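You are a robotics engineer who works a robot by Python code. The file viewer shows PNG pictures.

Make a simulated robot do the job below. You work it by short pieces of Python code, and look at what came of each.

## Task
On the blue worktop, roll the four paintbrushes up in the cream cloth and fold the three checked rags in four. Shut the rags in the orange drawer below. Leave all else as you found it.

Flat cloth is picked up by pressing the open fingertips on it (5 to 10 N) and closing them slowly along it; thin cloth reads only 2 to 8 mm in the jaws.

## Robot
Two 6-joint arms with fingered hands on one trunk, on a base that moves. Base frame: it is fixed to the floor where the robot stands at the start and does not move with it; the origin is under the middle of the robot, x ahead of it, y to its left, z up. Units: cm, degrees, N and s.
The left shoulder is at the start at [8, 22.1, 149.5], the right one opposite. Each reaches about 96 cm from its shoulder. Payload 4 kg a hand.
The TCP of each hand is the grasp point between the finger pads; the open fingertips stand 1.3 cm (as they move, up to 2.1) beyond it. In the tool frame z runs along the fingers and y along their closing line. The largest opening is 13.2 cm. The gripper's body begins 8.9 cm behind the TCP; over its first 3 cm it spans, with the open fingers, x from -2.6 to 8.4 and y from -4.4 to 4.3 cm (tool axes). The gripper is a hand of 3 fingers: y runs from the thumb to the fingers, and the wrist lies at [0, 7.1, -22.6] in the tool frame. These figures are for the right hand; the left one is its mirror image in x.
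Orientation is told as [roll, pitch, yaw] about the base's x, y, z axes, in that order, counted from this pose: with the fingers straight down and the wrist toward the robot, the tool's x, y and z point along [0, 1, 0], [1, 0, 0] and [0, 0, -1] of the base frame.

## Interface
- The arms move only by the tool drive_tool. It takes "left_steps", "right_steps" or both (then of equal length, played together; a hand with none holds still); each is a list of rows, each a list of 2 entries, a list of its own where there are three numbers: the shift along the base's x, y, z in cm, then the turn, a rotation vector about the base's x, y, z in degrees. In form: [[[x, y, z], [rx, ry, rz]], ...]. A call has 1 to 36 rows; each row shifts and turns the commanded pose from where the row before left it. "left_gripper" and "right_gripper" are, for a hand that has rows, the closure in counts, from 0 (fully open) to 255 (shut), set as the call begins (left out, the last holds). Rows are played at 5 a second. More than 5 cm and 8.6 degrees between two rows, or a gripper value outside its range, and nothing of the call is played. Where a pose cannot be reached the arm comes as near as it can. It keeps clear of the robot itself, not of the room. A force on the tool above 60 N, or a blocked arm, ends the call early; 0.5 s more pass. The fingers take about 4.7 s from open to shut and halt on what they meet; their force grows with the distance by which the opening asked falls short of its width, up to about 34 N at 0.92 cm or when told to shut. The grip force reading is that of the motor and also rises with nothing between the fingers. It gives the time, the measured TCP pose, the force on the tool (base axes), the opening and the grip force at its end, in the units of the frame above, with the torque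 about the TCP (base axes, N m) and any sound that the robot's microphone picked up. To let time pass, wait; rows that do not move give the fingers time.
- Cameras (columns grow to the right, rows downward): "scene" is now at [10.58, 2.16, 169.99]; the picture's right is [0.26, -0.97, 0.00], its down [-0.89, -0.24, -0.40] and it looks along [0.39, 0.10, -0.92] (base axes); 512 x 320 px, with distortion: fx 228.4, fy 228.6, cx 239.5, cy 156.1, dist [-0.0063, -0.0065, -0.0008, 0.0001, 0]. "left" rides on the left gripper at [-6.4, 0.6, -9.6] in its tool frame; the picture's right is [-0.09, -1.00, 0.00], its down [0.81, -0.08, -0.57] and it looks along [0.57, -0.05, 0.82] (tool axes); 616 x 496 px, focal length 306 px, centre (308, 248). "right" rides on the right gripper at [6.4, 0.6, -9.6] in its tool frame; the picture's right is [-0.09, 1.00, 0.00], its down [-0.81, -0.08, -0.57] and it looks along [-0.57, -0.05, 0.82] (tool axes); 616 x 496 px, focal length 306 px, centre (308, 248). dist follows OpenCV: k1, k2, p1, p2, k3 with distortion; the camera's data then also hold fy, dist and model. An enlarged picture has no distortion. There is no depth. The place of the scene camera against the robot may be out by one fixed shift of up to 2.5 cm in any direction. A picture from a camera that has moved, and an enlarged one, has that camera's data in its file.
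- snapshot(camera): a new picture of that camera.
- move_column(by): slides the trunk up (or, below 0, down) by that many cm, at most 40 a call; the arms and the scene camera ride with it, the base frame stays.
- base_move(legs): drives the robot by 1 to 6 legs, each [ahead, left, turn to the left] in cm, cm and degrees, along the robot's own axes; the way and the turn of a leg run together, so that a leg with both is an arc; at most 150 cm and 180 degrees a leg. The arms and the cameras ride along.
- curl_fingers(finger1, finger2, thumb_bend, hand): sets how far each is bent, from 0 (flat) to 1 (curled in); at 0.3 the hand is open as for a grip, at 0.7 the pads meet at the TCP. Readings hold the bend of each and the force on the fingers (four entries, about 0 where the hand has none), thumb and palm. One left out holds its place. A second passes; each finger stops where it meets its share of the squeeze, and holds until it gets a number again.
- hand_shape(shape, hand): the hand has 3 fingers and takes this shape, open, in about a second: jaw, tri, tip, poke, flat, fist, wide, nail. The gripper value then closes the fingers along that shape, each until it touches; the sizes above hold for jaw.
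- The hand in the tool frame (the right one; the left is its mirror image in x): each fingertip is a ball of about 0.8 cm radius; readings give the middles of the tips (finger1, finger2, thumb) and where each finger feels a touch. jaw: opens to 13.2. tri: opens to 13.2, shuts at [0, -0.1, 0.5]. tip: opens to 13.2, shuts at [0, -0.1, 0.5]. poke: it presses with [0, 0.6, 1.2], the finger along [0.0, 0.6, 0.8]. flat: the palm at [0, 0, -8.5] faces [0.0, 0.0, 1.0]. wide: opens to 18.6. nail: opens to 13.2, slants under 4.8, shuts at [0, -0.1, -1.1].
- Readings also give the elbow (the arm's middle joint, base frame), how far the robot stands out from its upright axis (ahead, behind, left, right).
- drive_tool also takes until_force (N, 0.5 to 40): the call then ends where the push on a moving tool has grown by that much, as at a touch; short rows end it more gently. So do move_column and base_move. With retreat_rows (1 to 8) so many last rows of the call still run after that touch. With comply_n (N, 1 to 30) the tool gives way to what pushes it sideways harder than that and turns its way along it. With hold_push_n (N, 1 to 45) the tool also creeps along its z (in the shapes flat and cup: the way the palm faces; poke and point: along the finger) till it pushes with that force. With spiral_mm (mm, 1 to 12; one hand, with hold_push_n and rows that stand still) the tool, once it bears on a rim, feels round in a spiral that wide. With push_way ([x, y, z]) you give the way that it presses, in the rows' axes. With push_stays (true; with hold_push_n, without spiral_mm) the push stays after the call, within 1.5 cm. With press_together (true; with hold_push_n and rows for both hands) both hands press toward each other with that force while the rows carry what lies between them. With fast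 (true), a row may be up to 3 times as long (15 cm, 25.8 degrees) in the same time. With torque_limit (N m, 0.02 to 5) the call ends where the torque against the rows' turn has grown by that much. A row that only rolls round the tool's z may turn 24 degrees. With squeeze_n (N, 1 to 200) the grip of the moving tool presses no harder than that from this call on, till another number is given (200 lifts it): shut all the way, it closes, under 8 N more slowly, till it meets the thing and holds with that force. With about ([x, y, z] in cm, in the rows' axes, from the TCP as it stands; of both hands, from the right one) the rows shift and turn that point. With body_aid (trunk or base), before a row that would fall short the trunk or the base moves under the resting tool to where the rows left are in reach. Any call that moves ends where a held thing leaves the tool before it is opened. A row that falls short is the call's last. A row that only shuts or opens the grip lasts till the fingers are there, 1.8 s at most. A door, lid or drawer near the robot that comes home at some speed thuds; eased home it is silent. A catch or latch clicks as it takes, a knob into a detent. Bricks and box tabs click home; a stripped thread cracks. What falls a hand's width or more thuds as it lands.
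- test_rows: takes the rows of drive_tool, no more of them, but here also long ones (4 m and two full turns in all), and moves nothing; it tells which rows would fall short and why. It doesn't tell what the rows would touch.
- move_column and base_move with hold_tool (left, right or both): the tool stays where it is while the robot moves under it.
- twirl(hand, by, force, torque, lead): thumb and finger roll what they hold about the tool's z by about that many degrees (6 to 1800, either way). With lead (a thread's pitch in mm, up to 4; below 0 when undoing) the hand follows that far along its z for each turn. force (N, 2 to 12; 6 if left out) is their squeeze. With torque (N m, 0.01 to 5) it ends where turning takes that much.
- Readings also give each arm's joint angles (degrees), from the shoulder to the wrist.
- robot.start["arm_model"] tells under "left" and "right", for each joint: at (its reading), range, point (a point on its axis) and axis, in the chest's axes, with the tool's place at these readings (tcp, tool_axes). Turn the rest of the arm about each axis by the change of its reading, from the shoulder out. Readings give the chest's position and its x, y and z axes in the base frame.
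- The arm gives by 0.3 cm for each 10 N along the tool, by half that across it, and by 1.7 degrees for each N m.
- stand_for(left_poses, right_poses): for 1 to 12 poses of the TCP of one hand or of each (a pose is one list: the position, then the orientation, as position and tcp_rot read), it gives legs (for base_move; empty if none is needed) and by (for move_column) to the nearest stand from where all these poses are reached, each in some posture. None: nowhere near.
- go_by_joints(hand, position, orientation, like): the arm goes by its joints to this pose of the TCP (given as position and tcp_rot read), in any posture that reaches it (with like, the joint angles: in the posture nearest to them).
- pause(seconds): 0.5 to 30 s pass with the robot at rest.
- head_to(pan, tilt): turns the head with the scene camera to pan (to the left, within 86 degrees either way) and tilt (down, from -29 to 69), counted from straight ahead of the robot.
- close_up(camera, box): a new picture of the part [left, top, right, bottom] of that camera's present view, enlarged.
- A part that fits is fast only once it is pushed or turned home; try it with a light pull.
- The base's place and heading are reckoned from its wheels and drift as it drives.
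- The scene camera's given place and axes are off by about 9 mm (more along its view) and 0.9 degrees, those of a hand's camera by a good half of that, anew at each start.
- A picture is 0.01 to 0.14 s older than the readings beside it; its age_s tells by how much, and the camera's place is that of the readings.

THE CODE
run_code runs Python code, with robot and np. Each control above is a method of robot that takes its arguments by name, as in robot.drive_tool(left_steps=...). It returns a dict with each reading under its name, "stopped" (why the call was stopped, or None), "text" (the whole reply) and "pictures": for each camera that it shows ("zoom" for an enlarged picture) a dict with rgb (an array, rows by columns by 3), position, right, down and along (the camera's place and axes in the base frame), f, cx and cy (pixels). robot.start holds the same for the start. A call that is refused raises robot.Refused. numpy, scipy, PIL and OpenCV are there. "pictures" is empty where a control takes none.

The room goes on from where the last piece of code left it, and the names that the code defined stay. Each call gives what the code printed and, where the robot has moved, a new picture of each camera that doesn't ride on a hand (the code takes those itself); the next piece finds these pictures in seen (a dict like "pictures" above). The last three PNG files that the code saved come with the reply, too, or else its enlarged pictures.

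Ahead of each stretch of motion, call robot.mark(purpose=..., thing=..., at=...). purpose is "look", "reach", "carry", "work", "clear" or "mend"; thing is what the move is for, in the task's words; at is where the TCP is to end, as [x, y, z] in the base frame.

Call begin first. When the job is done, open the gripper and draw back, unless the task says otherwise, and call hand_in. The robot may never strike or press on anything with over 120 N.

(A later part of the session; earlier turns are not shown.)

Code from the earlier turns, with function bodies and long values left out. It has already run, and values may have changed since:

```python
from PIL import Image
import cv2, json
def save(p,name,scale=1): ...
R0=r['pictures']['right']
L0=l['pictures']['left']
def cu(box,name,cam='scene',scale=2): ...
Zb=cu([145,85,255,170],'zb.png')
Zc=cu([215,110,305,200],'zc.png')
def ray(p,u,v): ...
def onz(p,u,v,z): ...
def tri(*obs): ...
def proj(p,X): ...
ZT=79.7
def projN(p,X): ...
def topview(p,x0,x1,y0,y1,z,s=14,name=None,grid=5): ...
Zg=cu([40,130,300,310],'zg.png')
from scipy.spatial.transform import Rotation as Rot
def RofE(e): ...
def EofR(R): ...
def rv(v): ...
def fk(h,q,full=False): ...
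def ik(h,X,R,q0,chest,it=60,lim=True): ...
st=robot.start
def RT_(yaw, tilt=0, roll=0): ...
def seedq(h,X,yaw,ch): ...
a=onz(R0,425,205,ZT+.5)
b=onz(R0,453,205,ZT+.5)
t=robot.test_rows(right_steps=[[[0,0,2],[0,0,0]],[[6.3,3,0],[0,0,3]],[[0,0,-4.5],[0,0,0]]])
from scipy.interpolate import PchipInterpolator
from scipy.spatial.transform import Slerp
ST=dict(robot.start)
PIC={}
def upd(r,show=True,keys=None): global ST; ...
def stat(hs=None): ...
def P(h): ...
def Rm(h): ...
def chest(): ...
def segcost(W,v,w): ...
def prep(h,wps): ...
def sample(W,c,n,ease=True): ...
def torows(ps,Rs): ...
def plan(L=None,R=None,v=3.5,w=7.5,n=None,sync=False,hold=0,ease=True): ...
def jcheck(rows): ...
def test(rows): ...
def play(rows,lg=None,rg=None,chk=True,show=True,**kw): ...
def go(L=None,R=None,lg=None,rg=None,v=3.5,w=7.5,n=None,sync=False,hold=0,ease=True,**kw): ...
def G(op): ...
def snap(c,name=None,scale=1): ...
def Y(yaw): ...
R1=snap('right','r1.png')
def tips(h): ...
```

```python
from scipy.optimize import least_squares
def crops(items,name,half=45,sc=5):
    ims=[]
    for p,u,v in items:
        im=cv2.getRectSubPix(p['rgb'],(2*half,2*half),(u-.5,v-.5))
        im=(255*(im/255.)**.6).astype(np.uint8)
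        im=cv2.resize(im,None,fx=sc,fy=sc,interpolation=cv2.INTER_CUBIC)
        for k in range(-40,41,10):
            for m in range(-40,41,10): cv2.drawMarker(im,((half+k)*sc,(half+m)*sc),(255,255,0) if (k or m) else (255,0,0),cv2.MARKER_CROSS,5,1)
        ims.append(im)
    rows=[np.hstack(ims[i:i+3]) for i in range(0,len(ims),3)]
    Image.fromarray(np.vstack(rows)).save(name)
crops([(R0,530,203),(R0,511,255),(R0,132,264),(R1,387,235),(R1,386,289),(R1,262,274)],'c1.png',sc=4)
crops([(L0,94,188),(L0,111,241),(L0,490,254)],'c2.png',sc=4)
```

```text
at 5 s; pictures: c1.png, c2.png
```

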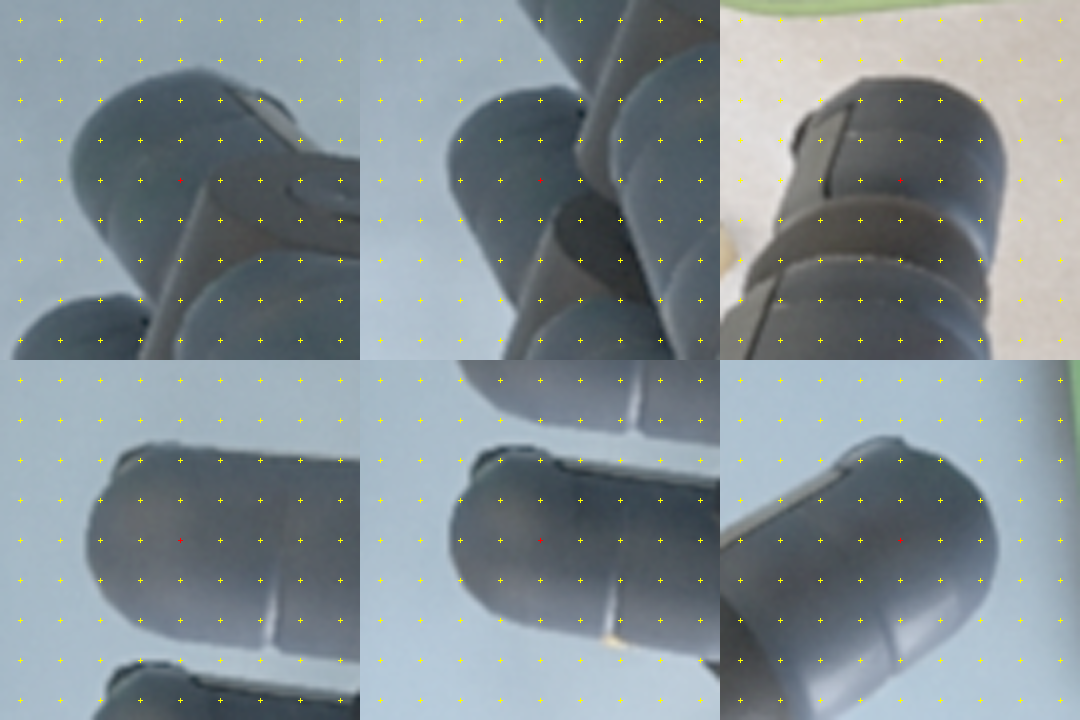

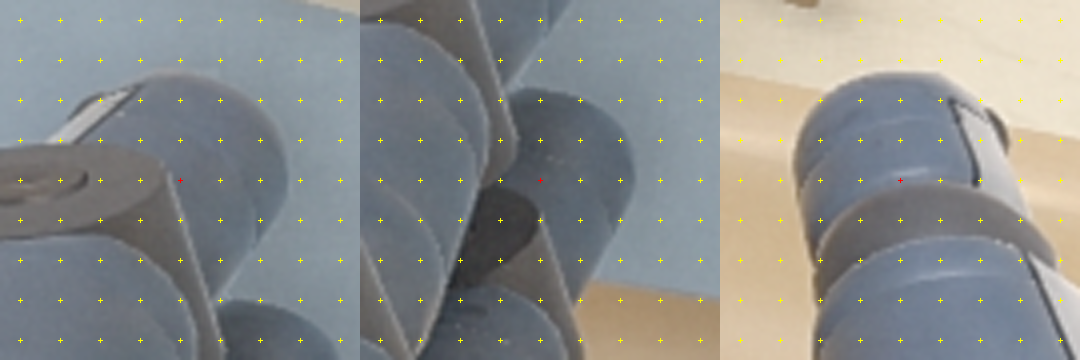

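```python
CAL={'left':np.zeros(6),'right':np.zeros(6),'scene':np.zeros(6)}
def cal(p,c):
    c=CAL[c] if isinstance(c,str) else c
    B=np.array([p['right'],p['down'],p['along']],float).T
    q=dict(p); q['position']=np.array(p['position'])+B@c[:3]; B2=B@rv(c[3:])
    q['right'],q['down'],q['along']=B2.T; return q
def tipsof(s,h): return [np.array(s[h+'_position'])+RofE(s[h+'_tcp_rot'])@np.array(t) for t in s[h+'_fingertips']]
OBS={'right':[(R0,X,uv) for X,uv in zip(tipsof(st,'right'),[(530,199),(511,252),(132,261)])]+[(R1,X,uv) for X,uv in zip(tips('right'),[(387.5,236),(385.5,288.5),(262,274)])],
     'left':[(L0,X,uv) for X,uv in zip(tipsof(st,'left'),[(94,185),(112,239),(489,251)])]}
def fitcal(h):
    f=lambda c: np.r_[np.concatenate([(proj(cal(p,c),X)-uv)/1.5 for p,X,uv in OBS[h]]),c[:3]/.4,c[3:]/.4]
    s=least_squares(f,np.zeros(6)); CAL[h]=s.x; print(h,s.x,(s.fun[:-6]*1.5).round(1))
fitcal('right');fitcal('left')
r0,r1,l0=cal(R0,'right'),cal(R1,'right'),cal(L0,'left')
print(tri((r0,421,297),(r1,323,329)));print(tri((r0,427,261),(r1,320,303)));print(tri((r0,435,210),(r1,317,267)));print('corner',tri((r0,299,357),(r1,239,376)))
for u,v in [(323,329),(317,267),(306,140),(294,0)]: print(onz(r1,u,v,80.1))
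```

```text
right [-0.75 -0.41  0.1  -0.12  0.3   0.27] [ 0.5 -1.2  0.7  2.6  1.2 -0.5 -0.8 -4.  -2.8  2.1  1.1  1.4]
left [ 0.25  0.07  0.13 -0.02  0.06 -0.49] [-0.7 -1.   1.1  2.1 -0.2 -0.9]
(array([46.5 , -2.  , 79.82]), [0.024626450813727472, 0.024626450813717355])
(array([46.51,  0.48, 79.82]), [0.040563858865166565, 0.04056385886515872])
(array([46.57,  3.24, 79.65]), [0.0622044369877021, 0.062204436987707494])
corner (array([39.13, -8.12, 78.84]), [0.05675416977190919, 0.0567541697718967])
[46.52 -1.69 80.1 ]
[46.61  3.53 80.1 ]
[46.78 10.46 80.1 ]
[46.9  15.09 80.1 ]
at 5 s; pictures: none, as the robot has not moved
```

```python
Z3=[[0,0,0],[0,0,0]]
def rows1(h,d,n,a=(0,0,0)): return {h:[[ (np.array(d)/n).tolist(),(np.array(a)/n).tolist()] for _ in range(n)]}
go(R=[([46.8,7.7,80.6],Y(-1.5))],v=1.5,show=False)
play(rows1('right',[0,0,-2.4],8),until_force=3)
print(tips('right'))
R2=snap('right','r2.png')
```

```text
> right joints allow a turn about the tool's z of: [130.0, -10.0]
TEST: right hand would fall short: row 6, 8 (row 6: the arm is stretched; short by 0.5 cm and 0.0 degrees; the last pose is in reach with the trunk moved by -5.0 cm; with body_aid the robot looks for a place from which the rows are in reach)
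right fingertips at the last pose, as now bent (base frame): [[48.9, 8.8, 79.2], [48.8, 6.4, 79.2], [44.6, 7.8, 79.4]]
Traceback (most recent call last):
  File "code13", line 5, in <module>
    play(rows1('right',[0,0,-2.4],8),until_force=3)
    ~~~~^^^^^^^^^^^^^^^^^^^^^^^^^^^^^^^^^^^^^^^^^^^
  File "code9", line 64, in play
    if chk and not test(part): raise RuntimeError('falls short')
                               ^^^^^^^^^^^^^^^^^^^^^^^^^^^^^^^^^
RuntimeError: falls short
at 6 s; pictures: scene
```

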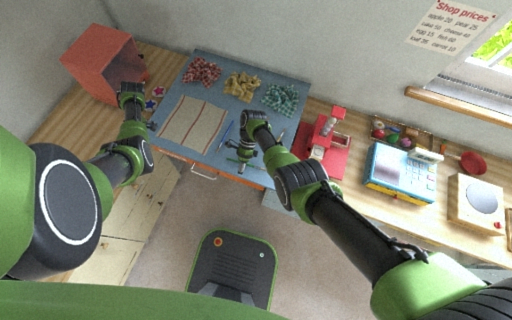

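```python
stat(); print(ST['chest position'],ST['trunk travel left (down, up)'])
R2=snap('right','r2.png'); r2=cal(R2,'right'); print(tips('right'))
jcheck(rows1('right',[0,0,-2.4],8))
```

```text
t6.0 L p[44.92, 51.1, 82.5] r[-0.1, 0.1, -0.1] F[0.0, 0.2, 0.0] op13.19 gf0.2 ff[0.1, 0.0, 0.0, 0.0, 0.1, 0.0] q[33, 27, 0, 48, -22, -109, -34]
t6.0 R p[46.79, 7.76, 80.56] r[0.2, 0.1, -1.5] F[0.5, 0.2, 0.0] op2.55 gf0.1 ff[0.0, 0.0, 0.1, 0.0, 0.1, 0.0] q[-33, 36, 0, 29, 22, -99, 31]
[0.41, 0.25, 149.5] [-74.8, 9.2]
[array([48.88,  8.95, 81.52]), array([48.8 ,  6.43, 81.57]), array([44.62,  7.81, 81.72])]
  jc right 8 min [-33.  39.   0.   0.  21. -96.  25.] max [-33.  49.   0.  23.  22. -83.  30.] minabsJ6 83.0 err 1.0
at 6 s; pictures: r2.png
```

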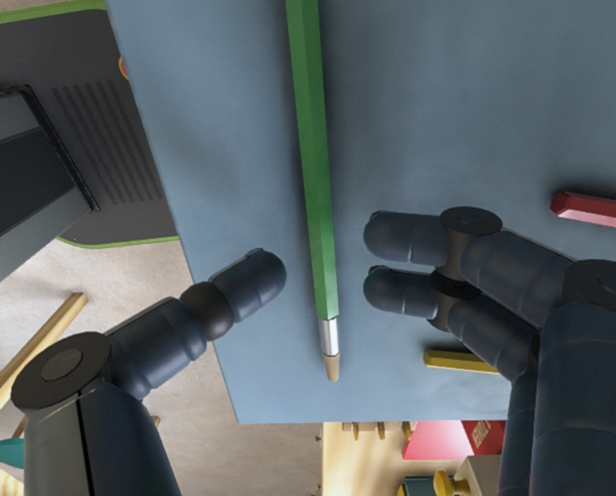

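```python
print(tri((r0,421,297),(r1,323,329),(r2,334,380)));print(tri((r0,427,261),(r1,320,303),(r2,332,354)));print(tri((r0,435,210),(r1,317,267),(r2,328,319)));print('corner',tri((r0,299,357),(r1,239,376),(r2,238,423)))
upd(robot.move_column(by=-2.5,hold_tool='both'))
play(rows1('right',[0,0,-3.0],10),until_force=3)
print(tips('right'))
R3=snap('right','r3.png')
```

```text
(array([46.52, -2.03, 79.79]), [0.029492381215150833, 0.02676030270033668, 0.022562734140870636])
(array([46.55,  0.43, 79.78]), [0.06069052100405093, 0.042207777244682956, 0.06075207716866816])
(array([46.57,  3.29, 79.8 ]), [0.11672379489897432, 0.029099185397589582, 0.0985414903062132])
corner (array([39.16, -8.03, 78.91]), [0.07545989761998419, 0.04048404724721554, 0.03526792551275032])
t7.0 L p[44.86, 51.1, 82.54] r[-0.1, 0.1, -0.1] F[-0.4, -0.4, 0.5] op13.19 gf0.1 ff[0.1, 0.1, 0.0, 0.0, 0.1, 0.1] q[34, 25, 0, 56, -23, -114, -37]
t7.0 R p[46.8, 7.74, 80.6] r[0.3, 0.1, -1.5] F[-0.1, 0.1, 0.3] op2.55 gf0.1 ff[0.0, 0.0, 0.0, 0.0, 0.0, 0.1] q[-33, 31, 0, 42, 22, -106, 34]
t9.1 R p[46.76, 7.71, 78.85] r[0.2, 0.1, -1.5] F[0.9, 0.7, 1.1] op2.56 gf0.0 ff[0.0, 0.0, 0.0, 0.0, 0.7, 0.1] q[-33, 34, 0, 34, 22, -102, 32]
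STOPPED: stopped in row 8 (right hand): the force on the tool changed by as much as was asked; the commanded pose now lies on the row's line, as far along as the tool got
  > right joints allow a turn about the tool's z of: [130.0, -210.0]
  > stopped in row 8 (right hand): the force on the tool changed by as much as was asked; the commanded pose now lies on the row's line, as far along as the tool got
[array([48.85,  8.9 , 79.81]), array([48.77,  6.38, 79.86]), array([44.59,  7.76, 80.01])]
at 9 s; pictures: scene, r3.png
```

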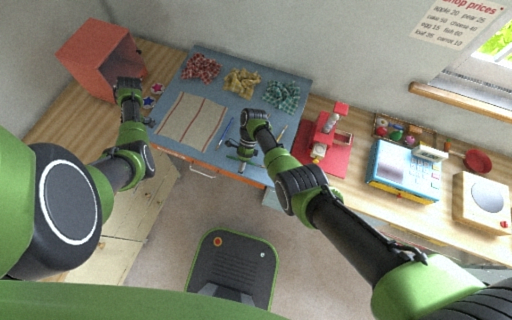

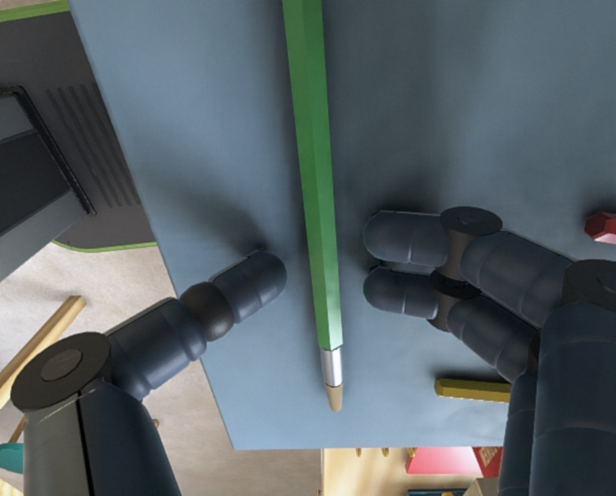

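```python
ZT=79.0
play({'right':[Z3]*6},rg=255,squeeze_n=5,hold_push_n=3,chk=False)
print(ST['right_fingertips'])
robot.mark(purpose='carry',thing='green paintbrush',at=[52,36,82])
play(rows1('right',[0,0,3.2],4))
R4=snap('right','r4.png')
```

```text
t11.8 R p[46.84, 7.72, 78.92] r[0.3, 0.0, -1.5] F[-0.2, 0.3, 3.6] op0.5 gf4.6 ff[2.2, 2.2, 0.0, 0.0, 4.5, 0.1] q[-33, 34, 0, 34, 22, -102, 32]
  > right joints allow a turn about the tool's z of: [130.0, -210.0]
[[1.14, 0.95, -1.13], [-1.24, 1.0, -1.1], [-0.03, -1.15, -1.28]]
t13.1 R p[46.79, 7.67, 82.08] r[0.2, 0.1, -1.5] F[0.0, 0.8, -0.6] op0.46 gf5.0 ff[1.7, 1.5, 0.1, 0.0, 3.0, 0.0] q[-33, 30, 0, 47, 23, -110, 36]
  > right joints allow a turn about the tool's z of: [130.0, -210.0]
at 13 s; pictures: scene, r4.png
```

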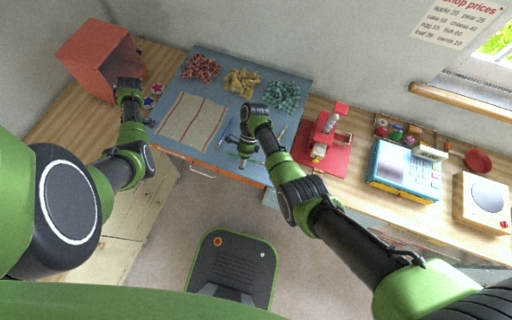

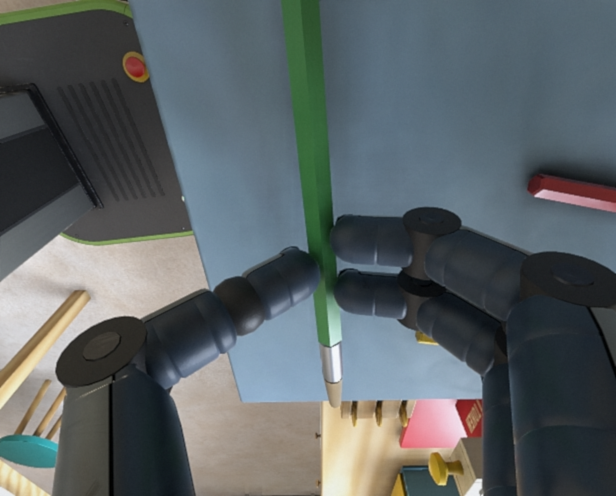

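```python
cL=onz(l0,282,289,ZT-.1); cR=np.array([39.16,-8.03,ZT]); print(cL,np.linalg.norm(cL-cR))
O=(cL+cR)/2; O[2]=0; TH=-np.degrees(np.arctan2(cL[0]-cR[0],cL[1]-cR[1])); print(O,TH)
def W(u,v,z): return O+rv([0,0,TH])@np.array([u,v,z],float)
def UV(X): return rv([0,0,-TH])@(np.array(X,float)-O)
def TR(yaw,tilt=0,roll=0): return rv([0,0,TH])@RT_(yaw,tilt,roll)
print('cloth nl',UV(onz(l0,219,168,ZT+.1)))
rows=plan(L=[([44.5,53,87],Y(-40)),([43.5,56,90],Y(-120))],R=[([46,9,85.5],Y(50)),([45,10.5,87],Y(120)),([43.7,12,87],Y(179))],w=8)
jcheck(rows); print(test(rows))
B=W(-32,1,0); print(B, ST['robot x, y, heading'])
ch=(B+[0.6,0.2,147],rv([0,0,TH]))
print(ik('left',[43.5,56,90],Y(-120),[10,0,0,90,30,-70,-120],ch,lim=False))
```

```text
[45.49 57.1  78.9 ] 65.43745326068034
[42.32 24.54  0.  ] -5.548270557508554
cloth nl [ 3.8  25.98 79.1 ]
  jc left 25 min [  32.    6.    0.   55.  -40. -113. -159.] max [ 41.  25.   0.  94. -14. -63. -39.] minabsJ6 63.0 err 0.0
  jc right 25 min [ -51.   10.    0.   46.  -40. -121. -124.] max [-33.  32.   0.  84.  21. -70.  33.] minabsJ6 70.0 err 0.0
TEST: right hand would fall short: row 4, 5, 6, 7, 8, 9, 11 (row 4: joint 5 at its end (1 is at the shoulder); short by 0.7 cm and 8.0 degrees; another posture of the arm reaches the last pose; with body_aid the robot looks for a place from which the rows are in reach)
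left fingertips at the last pose, as now bent (base frame): [[38.7, 50.1, 89.7], [40.7, 48.9, 89.7], [47.1, 62.4, 89.7]]
right fingertips at the last pose, as now bent (base frame): [[42.7, 10.9, 88.1], [42.7, 13.3, 88.1], [44.8, 12.0, 88.3]]
False
[10.57 28.62  0.  ] [-0.25, -0.01, -0.2]
(array([   5.47,  -29.95,    0.  ,  126.02,  -34.91,  -76.36, -117.55]), 0.0005039993473992065)
at 13 s; pictures: scene
```

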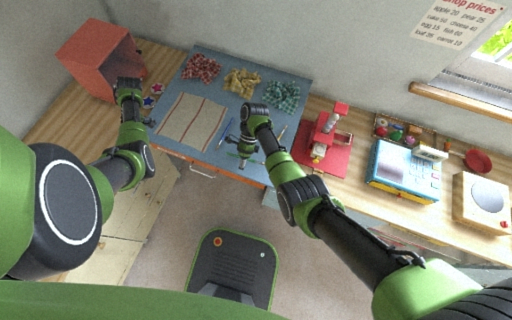

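```python
rows=plan(L=[([44.5,53,85],Y(-40)),([43.5,56,89],Y(-120))],R=[([46.5,10.5,82.8],Y(60)),([46.2,11.5,85],Y(120)),([45.5,12,86],Y(179))],w=8)
jcheck(rows)
play(rows)
x0,y0,h0=ST['robot x, y, heading']; d=rv([0,0,-h0])@(B-[x0,y0,0])
upd(robot.base_move(legs=[[float(d[0]),float(d[1]),float(TH-h0)]],hold_tool='left'))
print(ST['robot x, y, heading'],UV(P('right')),UV(P('left')))
R5=snap('right','r5.png'); L1=snap('left','l1.png')
```

```text
jc left 25 min [  32.    6.    0.   55.  -40. -113. -158.] max [ 41.  25.   0.  92. -14. -61. -38.] minabsJ6 61.0 err 0.0
  jc right 25 min [ -50.   12.    0.   33.  -40. -111. -125.] max [-33.  38.   0.  80.  21. -67.  33.] minabsJ6 67.0 err 0.0
t19.4 L p[43.37, 55.93, 89.17] r[0.1, -0.2, -119.8] F[-0.2, 0.2, -0.2] op13.19 gf0.1 ff[0.1, 0.1, 0.0, 0.1, 0.0, 0.1] q[41, 6, 0, 93, -14, -62, -158]
t19.4 R p[45.42, 12.04, 86.0] r[0.0, -0.1, 178.8] F[0.3, -0.1, -0.5] op0.48 gf5.1 ff[2.1, 2.1, 0.0, 0.1, 3.8, 0.0] q[-48, 12, 0, 81, -32, -67, -124]
  > left joints allow a turn about the tool's z of: [10.0, -100.0]
  > right joints allow a turn about the tool's z of: [100.0, -30.0]
t24.2 L p[43.25, 56.11, 89.17] r[-0.1, -0.2, -119.8] F[0.4, 0.4, 0.1] op13.19 gf0.0 ff[0.0, 0.1, 0.0, 0.0, 0.1, 0.0] q[27, -20, 0, 118, -24, -67, -140]
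t24.2 R p[53.27, 27.45, 85.98] r[0.0, -0.2, 175.6] F[0.5, 0.1, 0.3] op0.48 gf4.9 ff[2.1, 2.1, 0.0, 0.0, 3.8, 0.1] q[-48, 12, 0, 81, -32, -67, -124]
  > cut short: leg 1
[6.81, 18.0, -3.2] [10.61  3.96 85.98] [-2.13 31.52 89.17]
at 24 s; pictures: scene, r5.png, l1.png
```

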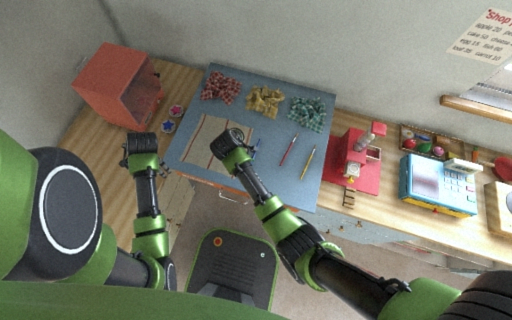

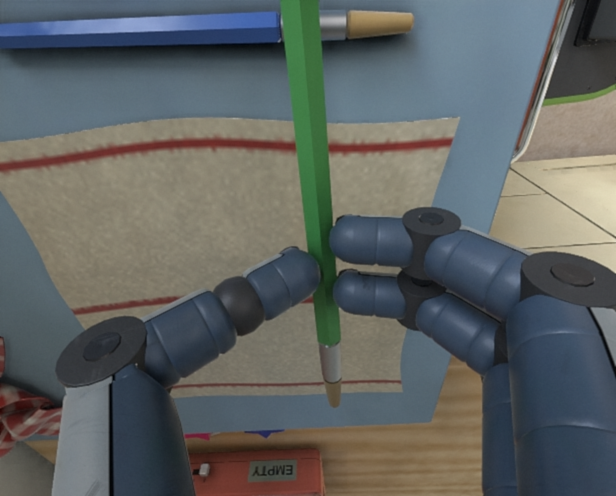

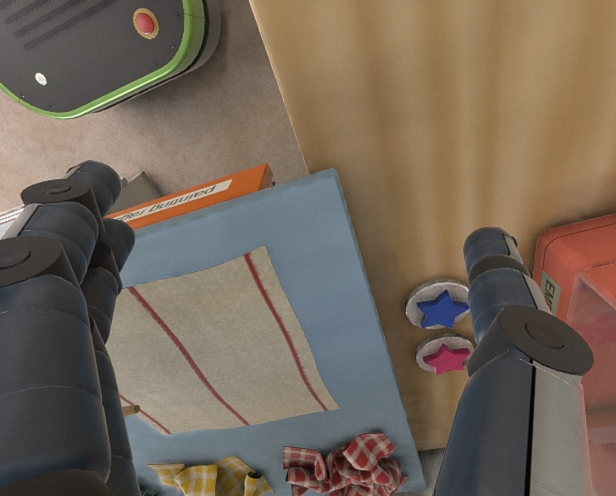

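```python
l1=cal(L1,'left'); r5=cal(R5,'right'); S1=PIC['scene']
print(ST['left_elbow'],ST['stands out'])
print('corner',UV(onz(l1,336,168,ZT)),'cloth nl',UV(onz(l1,265,246,ZT+.1)),'fl',UV(onz(l1,339,409,ZT+.1)))
print('cloth nr',UV(onz(r5,459,117,ZT+.1)),'nl',UV(onz(r5,401,391,ZT+.1)),'tab',UV(onz(r5,431,423,ZT)))
Z1=cu([60,30,340,205],'z1.png')
Z2=cu([100,170,324,310],'z2.png')
```

```text
Traceback (most recent call last):
  File "code19", line 2, in <module>
    l1=cal(L1,'left'); r5=cal(R5,'right'); S1=PIC['scene']
                                              ~~~^^^^^^^^^
KeyError: 'scene'
at 24 s; pictures: none, as the robot has not moved
```

```python
S1=seen['scene']
print(ST['left_elbow'],ST['stands out'])
print('corner',UV(onz(l1,336,168,ZT)),'cloth nl',UV(onz(l1,265,246,ZT+.1)),'fl',UV(onz(l1,339,409,ZT+.1)))
print('cloth nr',UV(onz(r5,459,117,ZT+.1)),'nl',UV(onz(r5,401,391,ZT+.1)),'tab',UV(onz(r5,431,423,ZT)))
Z1=cu([60,30,340,205],'z1.png')
Z2=cu([100,170,324,310],'z2.png')
```

```text
[8.2, 35.9, 110.4] [52.0, 29.0, 48.0, 32.0]
corner [-0.48 33.03 79.  ] cloth nl [ 3.83 26.09 79.1 ] fl [29.38 25.2  79.1 ]
cloth nr [ 3.55  1.3  79.1 ] nl [ 3.88 26.31 79.1 ] tab [-0.13 33.29 79.  ]
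at 24 s; pictures: z1.png, z2.png
```

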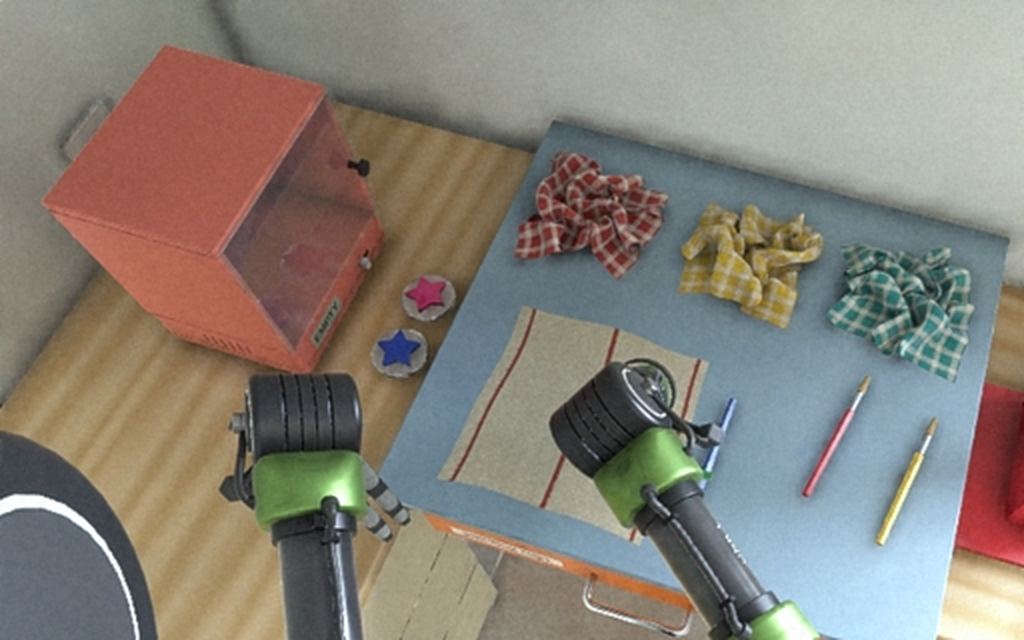

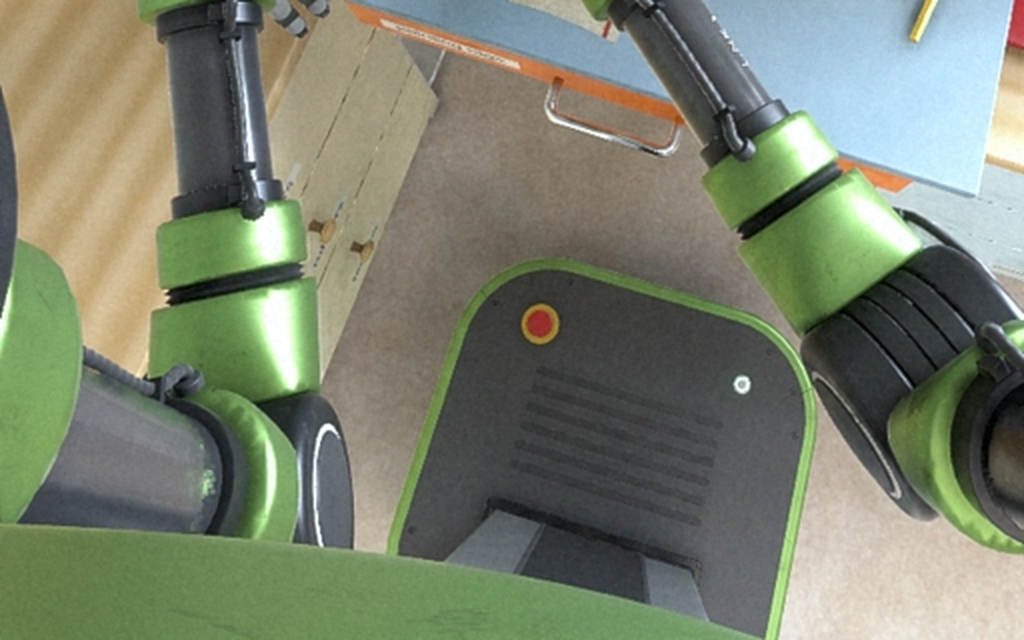

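```python
for u,v in [(435,105),(325,380)]: print('cab floor',UV(onz(Z2,u/2,v/2,0)))
for u,v in [(455,345),(395,545)]: print('base left',UV(onz(Z2,u/2,v/2,24)))
for u,v in [(815,420),(778,630)]: print('base right',UV(onz(Z2,u/2,v/2,24)))
print('knob',UV(tri((Zg,445/2,232/2),(Z2,322/2,229/2))[0]),UV(tri((l0,415,135),(Z2,322/2,229/2))[0]))
print('box',UV(tri((Z1,305/2,372/2),(l1,540,235))[0]),UV(onz(Z1,305/2,372/2,72)),'star',UV(tri((Z1,399/2,349/2),(l1,441,311))[0]))
for n,(u,v) in dict(fl=(554,122),fr=(1007,238),cfl=(522,307),cnl=(440,479),cfr=(710,361)).items(): print(n,UV(onz(Z1,u/2,v/2,ZT)))
for n,(u,v) in dict(red0=(807,496),red1=(868,376),yel0=(880,545),yel1=(935,417),blue0=(734,398)).items(): print(n,UV(onz(Z1,u/2,v/2,ZT+.5)))
print(UV([*ST['robot x, y, heading'][:2],0]))
```

```text
cab floor [ 6.87 37.33  0.  ]
cab floor [-36.96  37.42   0.  ]
base left [-26.26  16.66  24.  ]
base left [-49.4   15.36  24.  ]
base right [-20.97 -29.89  24.  ]
base right [-44.05 -30.93  24.  ]
knob [-18.78  32.92  43.17] [-18.38  31.34  43.26]
box [12.18 49.22 76.42] [14.16 53.25 72.  ] star [18.33 39.55 77.16]
fl [58.62 33.76 79.  ]
fr [ 57.33 -30.43  79.  ]
cfl [28.1  26.87 79.  ]
cnl [ 3.22 27.41 79.  ]
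cfr [27.62  1.93 79.  ]
red0 [ 13.58 -13.51  79.5 ]
red1 [ 31.02 -17.01  79.5 ]
yel0 [ 10.3  -22.58  79.5 ]
yel1 [ 27.92 -25.72  79.5 ]
blue0 [23.26 -2.27 79.5 ]
[-34.72  -9.94   0.  ]
at 24 s; pictures: none, as the robot has not moved
```

```python
def base_to(u,v,th=None,**kw):
    th=TH if th is None else th
    x0,y0,h0=ST['robot x, y, heading']; d=rv([0,0,-h0])@(W(u,v,0)-[x0,y0,0])
    r=upd(robot.base_move(legs=[[float(d[0]),float(d[1]),float(th-h0)]],**kw))
    print('base',UV([*ST['robot x, y, heading'][:2],0]),ST['robot x, y, heading'][2]-TH); return r
base_to(-34,0.5)
print(UV(P('right')),UV(P('left')))
R6=snap('right','r6.png'); L2=snap('left','l2.png')
```

```text
t26.5 L p[46.15, 63.94, 89.07] r[-0.1, -0.3, -121.7] F[0.1, 0.1, 0.2] op13.19 gf0.0 ff[0.0, 0.0, 0.1, 0.1, 0.1, 0.1] q[27, -20, 0, 118, -24, -67, -140]
t26.5 R p[55.17, 35.03, 85.99] r[0.0, -0.2, 173.7] F[0.1, 0.3, -0.1] op0.0 gf5.4 ff[0.1, 0.1, 0.0, 0.0, 0.0, 0.0] q[-48, 12, 0, 80, -32, -67, -124]
STOPPED: stopped in leg 1: the held thing left the tool; the commanded pose is now the measured one
  > stopped in leg 1: the held thing left the tool; the commanded pose is now the measured one
base [-33.55  -0.9    0.  ] 0.3482705575085534
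[11.77 11.69 85.99] [-0.   39.59 89.07]
at 27 s; pictures: scene, r6.png, l2.png
```

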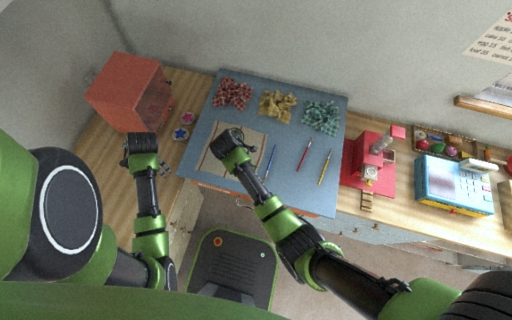

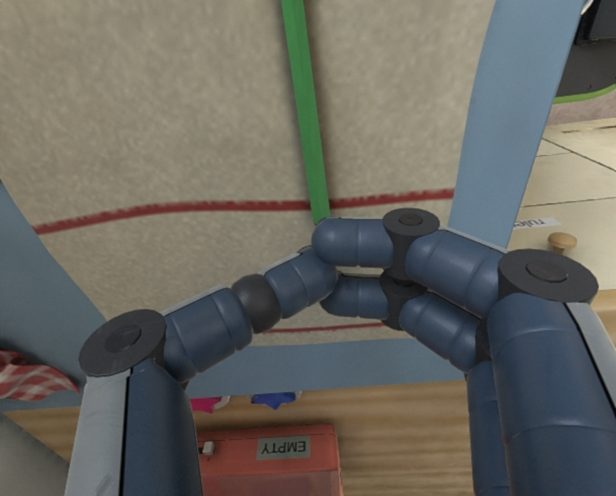

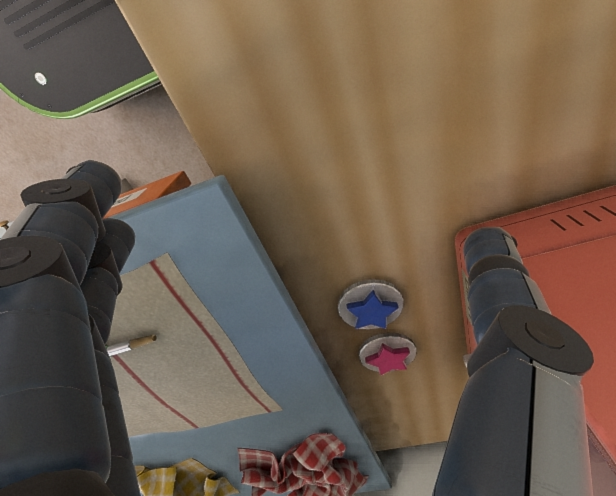

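```python
r6=cal(R6,'right'); l2=cal(L2,'left')
for u,v in [(293,0),(306,110),(320,220)]: print(UV(onz(r6,u,v,ZT+.65)))
print('tip',UV(onz(l2,157,338,ZT+.65)),UV(onz(l2,108,351,ZT+.65)))
print('edge',UV(onz(r6,497,0,ZT+.1)),UV(onz(r6,450,225,ZT+.1)), 'tab edge',UV(onz(r6,578,0,ZT)),UV(onz(r6,515,245,ZT)))
print('cloth L',UV(onz(l2,167,253,ZT+.1)),UV(onz(l2,282,411,ZT+.1)),'corner',UV(onz(l2,223,175,ZT)))
print('blue',UV(onz(r5,413,21,ZT+.5)),UV(onz(r5,280,27,ZT+.5)),UV(onz(r5,0,36,ZT+.5)))
r3=cal(R3,'right');r4=cal(R4,'right')
print('red end',UV(tri((r1,503,166),(r2,556,205),(r4,533,185))[0]),UV(onz(r1,616,188,ZT+.5)))
print('yel end',UV(tri((r2,426,358),(r3,437,387))[0]),UV(onz(r3,512,392,ZT+.5)))
Z3_=cu([170,60,362,220],'z3.png')
```

```text
[12.23  3.96 79.65]
[12.16  8.05 79.65]
[11.99 14.1  79.65]
tip [11.64 19.66 79.65] [11.65 13.76 79.65]
edge [ 3.85  4.8  79.1 ] [ 4.05 15.66 79.1 ] tab edge [ 0.42  5.15 79.  ] [-0.48 17.75 79.  ]
cloth L [ 3.64 26.19 79.1 ] [29.31 25.2  79.1 ] corner [-0.53 33.58 79.  ]
blue [ 6.45 -2.76 79.5 ] [11.98 -2.95 79.5 ] [23.74 -3.49 79.5 ]
red end [ 15.14 -15.2   79.23] [ 20.98 -16.29  79.5 ]
yel end [ 11.83 -24.47  79.53] [ 15.86 -25.11  79.5 ]
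at 29 s; pictures: z3.png
```

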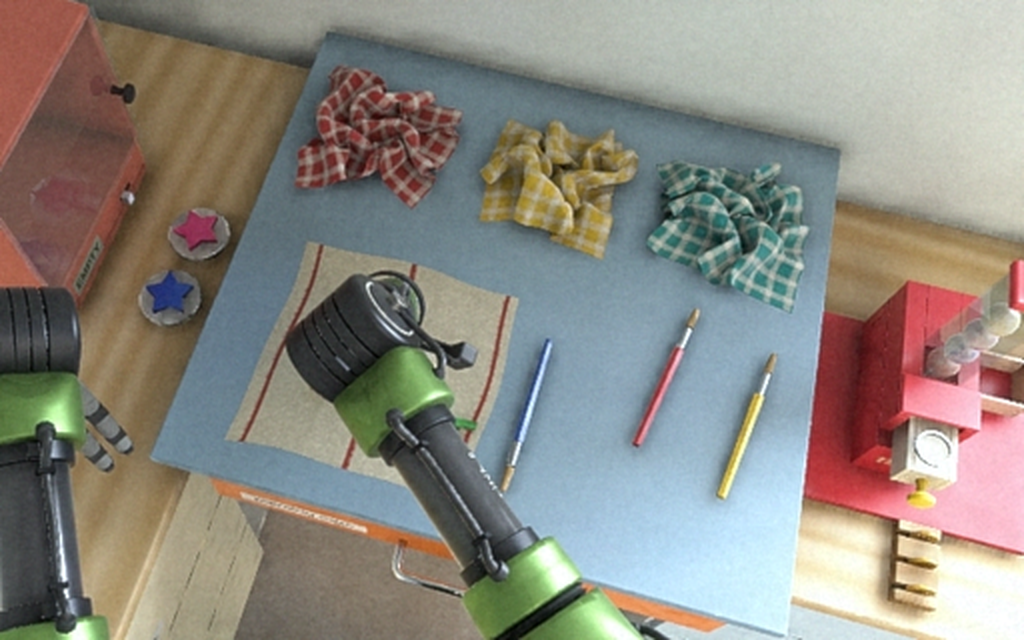

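```python
SO=[]
def addS(p,u,v,X,sc=2): SO.append((p,np.array(X,float),np.array([u/sc,v/sc])))
for p,u,v in ((Z3_,227,439),(Z1,440,479),(Zb,175,385)): addS(p,u,v,W(3.8,26.15,ZT+.1))
for p,u,v in ((Z3_,308,242),(Z1,522,307),(Zb,375,72)): addS(p,u,v,W(29.35,25.2,ZT+.1))
addS(Zb,550,530,W(3.55,1.3,ZT+.1)); addS(Z3_,151,458,W(-.4,33.2,ZT))
for p,u,v in ((Z3_,637,445),(Z1,807,496)): addS(p,u,v,W(15.0,-15.2,ZT+.5))
for p,u,v in ((Z3_,721,499),(Z1,880,545)): addS(p,u,v,W(11.8,-24.5,ZT+.5))
addS(Z3_,506,491,W(6.45,-2.76,ZT+.5)); addS(Zb,633,510,W(6.45,-2.76,ZT+.5)); addS(Zc,559,427,[46.52,-1.9,79.5])
def fitS():
    f=lambda c: np.r_[np.concatenate([(proj(cal(p,c),X)-uv)/p['f']*100/.25 for p,X,uv in SO]),c[:3]/1.3,c[3:]/.8]
    s=least_squares(f,np.zeros(6)); CAL['scene']=s.x; print(s.x,(s.fun[:-6]*.25).round(2))
fitS()
z3=cal(Z3_,'scene')
for n,(u,v) in dict(red0=(637,445),red1=(697,309),yel0=(721,499),yel1=(774,353),blue0=(549,339),blue1=(506,491),green0=(475,427)).items(): print(n,UV(onz(z3,u/2,v/2,ZT+.5)))
for n,(u,v) in dict(fl=(327,33),fr=(840,150),cfr=(519,297)).items(): print(n,UV(onz(z3,u/2,v/2,ZT)))
robot.mark(purpose='mend',thing='green paintbrush',at=W(12.05,13.2,79.3).tolist())
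go(R=[(W(12.05,10.2,82.5),TR(181.5)),(W(12.05,10.2,80.2),TR(181.5))],rg=G(2.3),v=1.5)
R7=snap('right','r7.png')
```

```text
[-0.12 -1.   -1.07 -0.22  1.09 -0.73] [ 0.05  0.08 -0.21  0.1  -0.17  0.25  0.45 -0.17  0.44 -0.12  0.15  0.1  -0.06  0.07 -0.24  0.12  0.12 -0.01 -0.03  0.    0.15 -0.2  -0.02 -0.02
 -0.25 -0.21 -0.04 -0.04 -0.26  0.02]
red0 [ 14.97 -15.09  79.5 ]
red1 [ 32.78 -18.8   79.5 ]
yel0 [ 11.57 -24.39  79.5 ]
yel1 [ 29.73 -27.76  79.5 ]
blue0 [24.46 -3.64 79.5 ]
blue1 [ 6.32 -3.03 79.5 ]
green0 [12.2   1.69 79.5 ]
fl [59.61 33.   79.  ]
fr [ 60.03 -32.63  79.  ]
cfr [28.93  0.68 79.  ]
t31.0 R p[55.23, 33.5, 80.3] r[0.0, 0.0, 176.0] F[0.9, 0.4, 0.8] op2.32 gf0.0 ff[0.0, 0.0, 0.0, 0.0, 0.0, 0.0] q[-47, 11, 0, 71, -33, -57, -122]
  > right joints allow a turn about the tool's z of: [310.0, -30.0]
at 31 s; pictures: scene, r7.png
```

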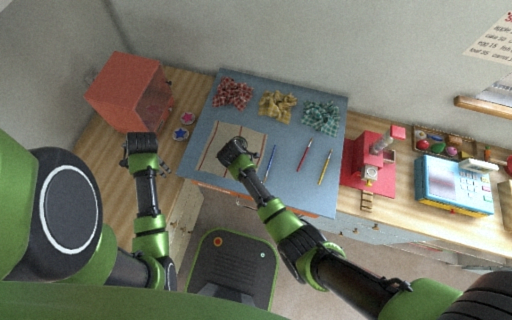

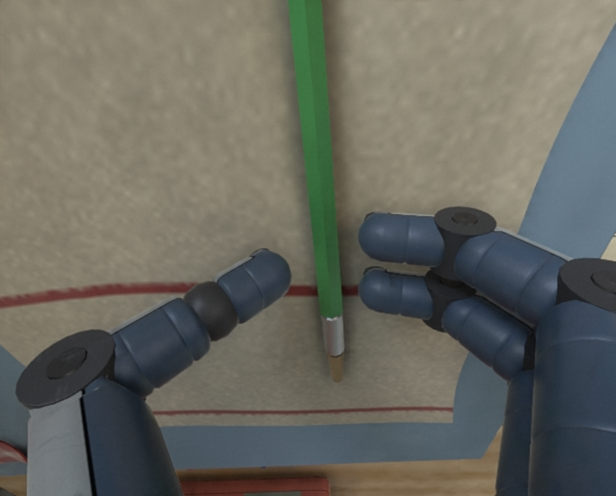

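```python
r7=cal(R7,'right'); X,e=tri((r7,337,381),(l2,157,338)); print(UV(X),e)
play(rows1('right',[0,0,-1.6],8),until_force=3)
zc=P('right')[2]; print('contact',zc)
play({'right':[Z3]*4},rg=255,squeeze_n=3,chk=False)
R8=snap('right','r8.png')
```

```text
[11.65 19.74 79.72] [0.0628708491037646, 0.06287084910377615]
t33.7 R p[55.28, 33.52, 78.87] r[0.1, 0.1, 175.9] F[-0.4, 0.0, 2.6] op2.3 gf0.1 ff[0.0, 0.1, 0.0, 0.1, 0.1, 0.0] q[-47, 12, 0, 68, -34, -55, -120]
STOPPED: stopped in row 8 (right hand): the force on the tool changed by as much as was asked; the commanded pose now lies on the row's line, as far along as the tool got
  > right joints allow a turn about the tool's z of: [100.0, -30.0]
  > stopped in row 8 (right hand): the force on the tool changed by as much as was asked; the commanded pose now lies on the row's line, as far along as the tool got
contact 78.87
t35.5 R p[55.3, 33.49, 78.88] r[0.1, 0.0, 176.0] F[0.8, -0.1, 3.4] op0.55 gf2.9 ff[1.8, 1.8, 0.1, 0.0, 3.7, 0.1] q[-47, 12, 0, 68, -34, -55, -120]
  > right joints allow a turn about the tool's z of: [100.0, -30.0]
at 35 s; pictures: scene, r8.png
```

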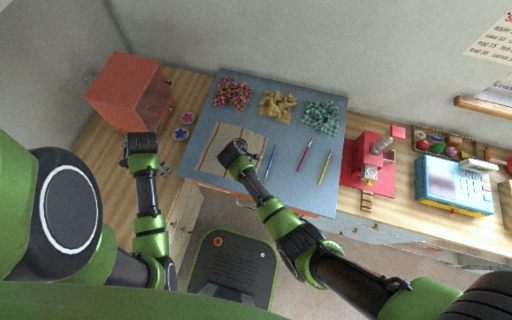

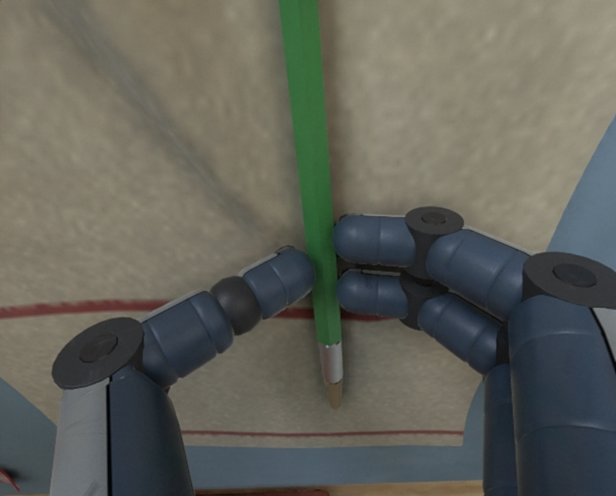

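```python
play(rows1('right',[0,0,1.0],2))
R9=snap('right','r9.png'); L3=snap('left','l3.png')
```

```text
t36.3 R p[55.22, 33.52, 79.78] r[0.1, -0.1, 175.9] F[0.5, -0.5, -0.6] op0.45 gf3.4 ff[1.3, 1.1, 0.0, 0.0, 2.1, 0.0] q[-47, 12, 0, 70, -34, -56, -122]
  > right joints allow a turn about the tool's z of: [160.0, -30.0]
at 36 s; pictures: scene, r9.png, l3.png
```

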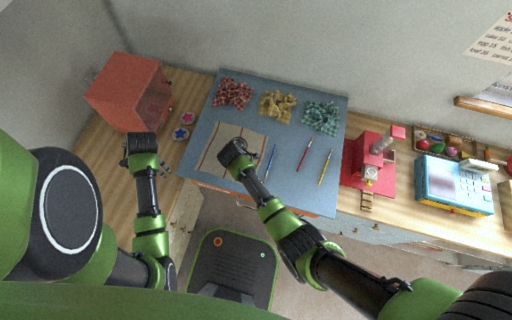

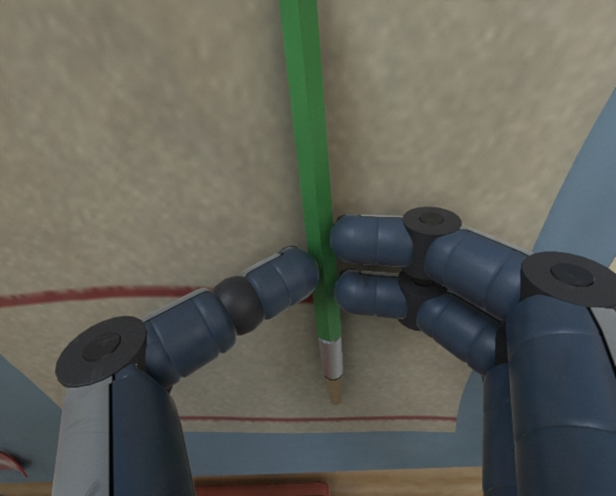

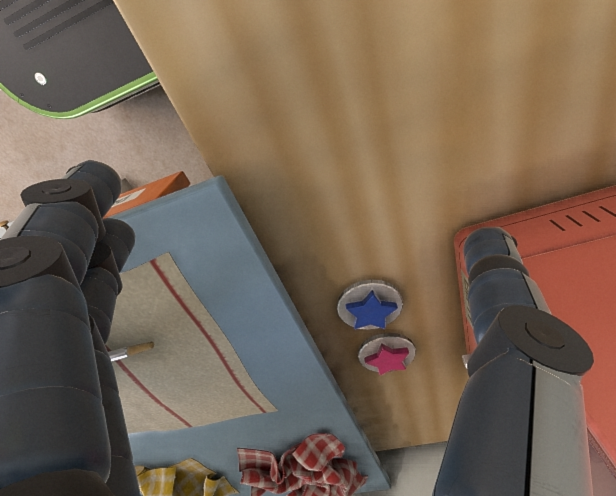

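```python
go(R=[(W(12.1,12.6,79.8),TR(180)),(W(12.1,13.3,79.25),TR(179.5))],v=1.2,show=False)
play({'right':[Z3]*2},rg=G(2.2),chk=False)
robot.mark(purpose='reach',thing='blue paintbrush',at=W(16,-3.3,79).tolist())
rows=plan(R=[(W(12.1,13.2,81.5),TR(179.5)),(W(13.5,7,83),TR(145)),(W(16,-3.3,82.3),TR(90)),(W(16,-3.3,81),TR(88))],w=8)
jcheck(rows); play(rows)
R10=snap('right','r10.png')
```

```text
> right joints allow a turn about the tool's z of: [80.0, -40.0]
t39.2 R p[55.66, 36.58, 79.22] r[-0.3, 0.1, 174.0] F[0.5, -0.7, 0.0] op2.18 gf0.0 ff[0.0, 0.0, 0.0, 0.0, 0.1, 0.1] q[-50, 16, 0, 63, -36, -56, -115]
  > right joints allow a turn about the tool's z of: [80.0, -40.0]
  jc right 15 min [ -50.   16.    0.   60.  -40. -104. -117.] max [-32.  20.   0.  70. -33. -59. -56.] minabsJ6 59.0 err 0.0
t42.7 R p[57.99, 19.68, 81.02] r[0.4, 0.2, 82.5] F[0.9, -0.2, 0.3] op2.18 gf0.1 ff[0.0, 0.0, 0.0, 0.0, 0.0, 0.1] q[-32, 20, 0, 60, -33, -104, -57]
  > right joints allow a turn about the tool's z of: [40.0, -110.0]
at 43 s; pictures: scene, r10.png
```

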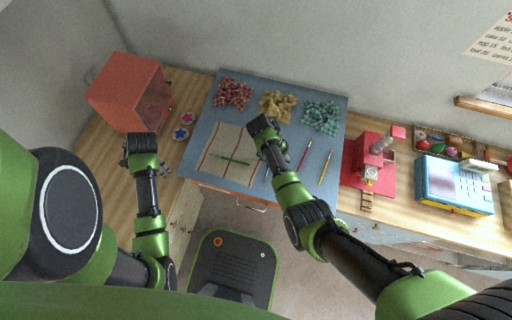

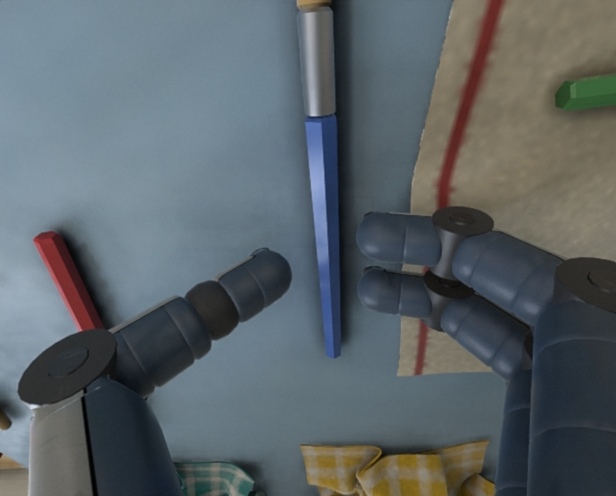

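```python
r10=cal(R10,'right')
print([UV(onz(r10,u,v,ZT+.5)) for u,v in [(315,10),(320,116),(333,355)]],'green end',UV(onz(r10,560,97,ZT+.65)))
Z4=cu([180,110,292,190],'z4.png'); z4=cal(Z4,'scene')
def grab_brush():
    play(rows1('right',[0,0,-2.6],9),until_force=4,show=False)
    play({'right':[[[0,0,-.12],[0,0,0]]]+[Z3]*5},rg=255,squeeze_n=5,chk=False)
    print(ST['right_fingertips'])
grab_brush()
R11=snap('right','r11.png')
```

```text
[array([ 8.95, -2.84, 79.5 ]), array([11.74, -2.99, 79.5 ]), array([24.55, -3.58, 79.5 ])] green end [12.11  4.64 79.65]
STOPPED: stopped in row 9 (right hand): the force on the tool changed by as much as was asked; the commanded pose now lies on the row's line, as far along as the tool got
  > right joints allow a turn about the tool's z of: [230.0, -110.0]
  > stopped in row 9 (right hand): the force on the tool changed by as much as was asked; the commanded pose now lies on the row's line, as far along as the tool got
t46.5 R p[58.0, 19.68, 78.79] r[0.4, 0.2, 82.6] F[0.5, -0.4, 3.0] op0.63 gf4.4 ff[2.6, 1.9, 0.0, 0.0, 5.2, 0.0] q[-32, 22, 0, 54, -32, -100, -54]
  > right joints allow a turn about the tool's z of: [230.0, -110.0]
[[1.2, 1.08, -1.02], [-1.17, 1.06, -1.2], [-0.01, -1.24, -1.19]]
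at 47 s; pictures: scene, z4.png, r11.png
```

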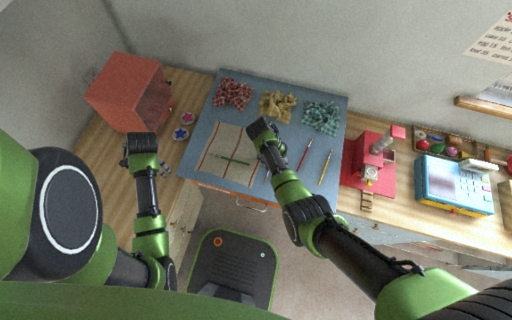

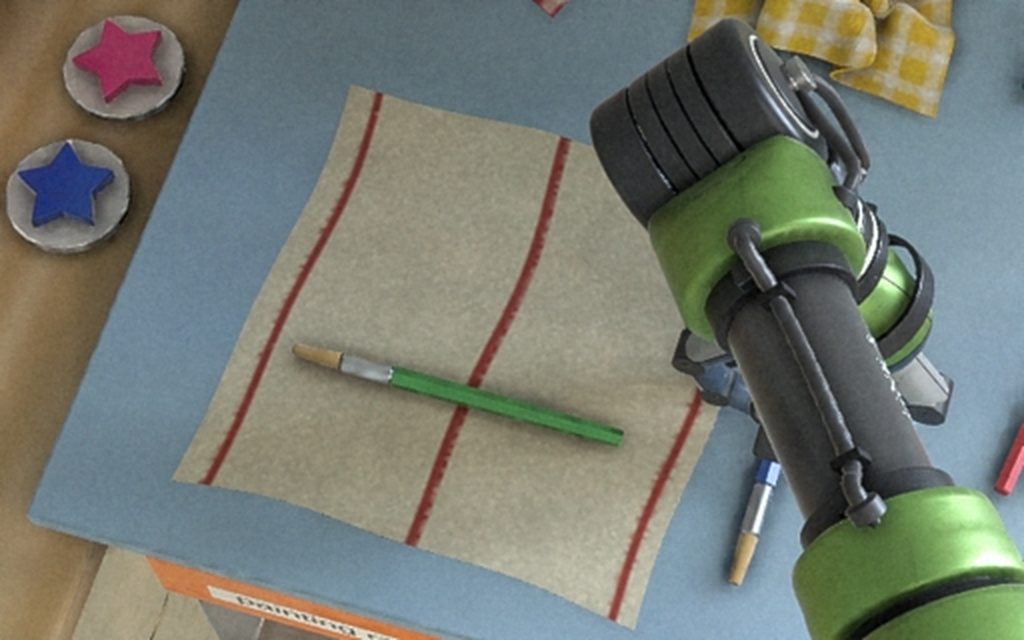

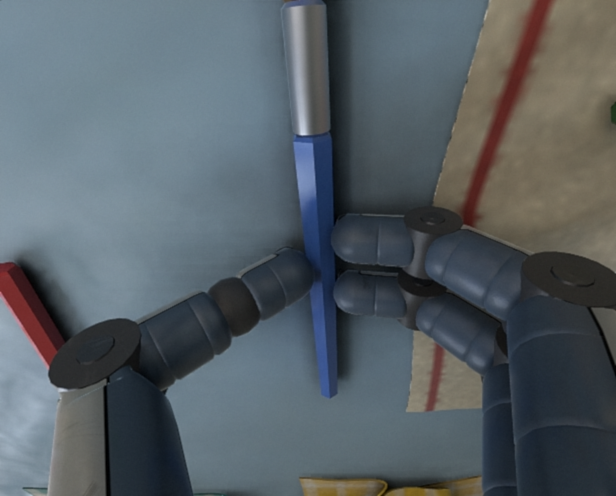

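```python
print('green',UV(onz(z4,293/2,350/2,ZT+.65)),UV(onz(z4,622/2,438/2,ZT+.65)))
robot.mark(purpose='carry',thing='blue paintbrush',at=W(13.3,14.2,80).tolist())
rows=plan(R=[(W(16,-3.2,80.4),TR(88)),(W(15.3,2,81.3),TR(125)),(W(13.4,14.0,81.0),TR(179.5)),(W(13.3,14.2,80.1),TR(179.5))],w=7,v=2.5)
play(rows)
R12=snap('right','r12.png')
```

```text
green [12.23 22.87 79.65] [12.25  4.77 79.65]
t50.4 R p[56.85, 37.38, 79.97] r[-0.1, -0.1, 173.8] F[0.9, -0.4, -0.1] op0.57 gf4.7 ff[1.7, 1.4, 0.0, 0.1, 2.6, 0.1] q[-49, 19, 0, 60, -36, -57, -116]
  > right joints allow a turn about the tool's z of: [70.0, -40.0]
at 50 s; pictures: scene, r12.png
```

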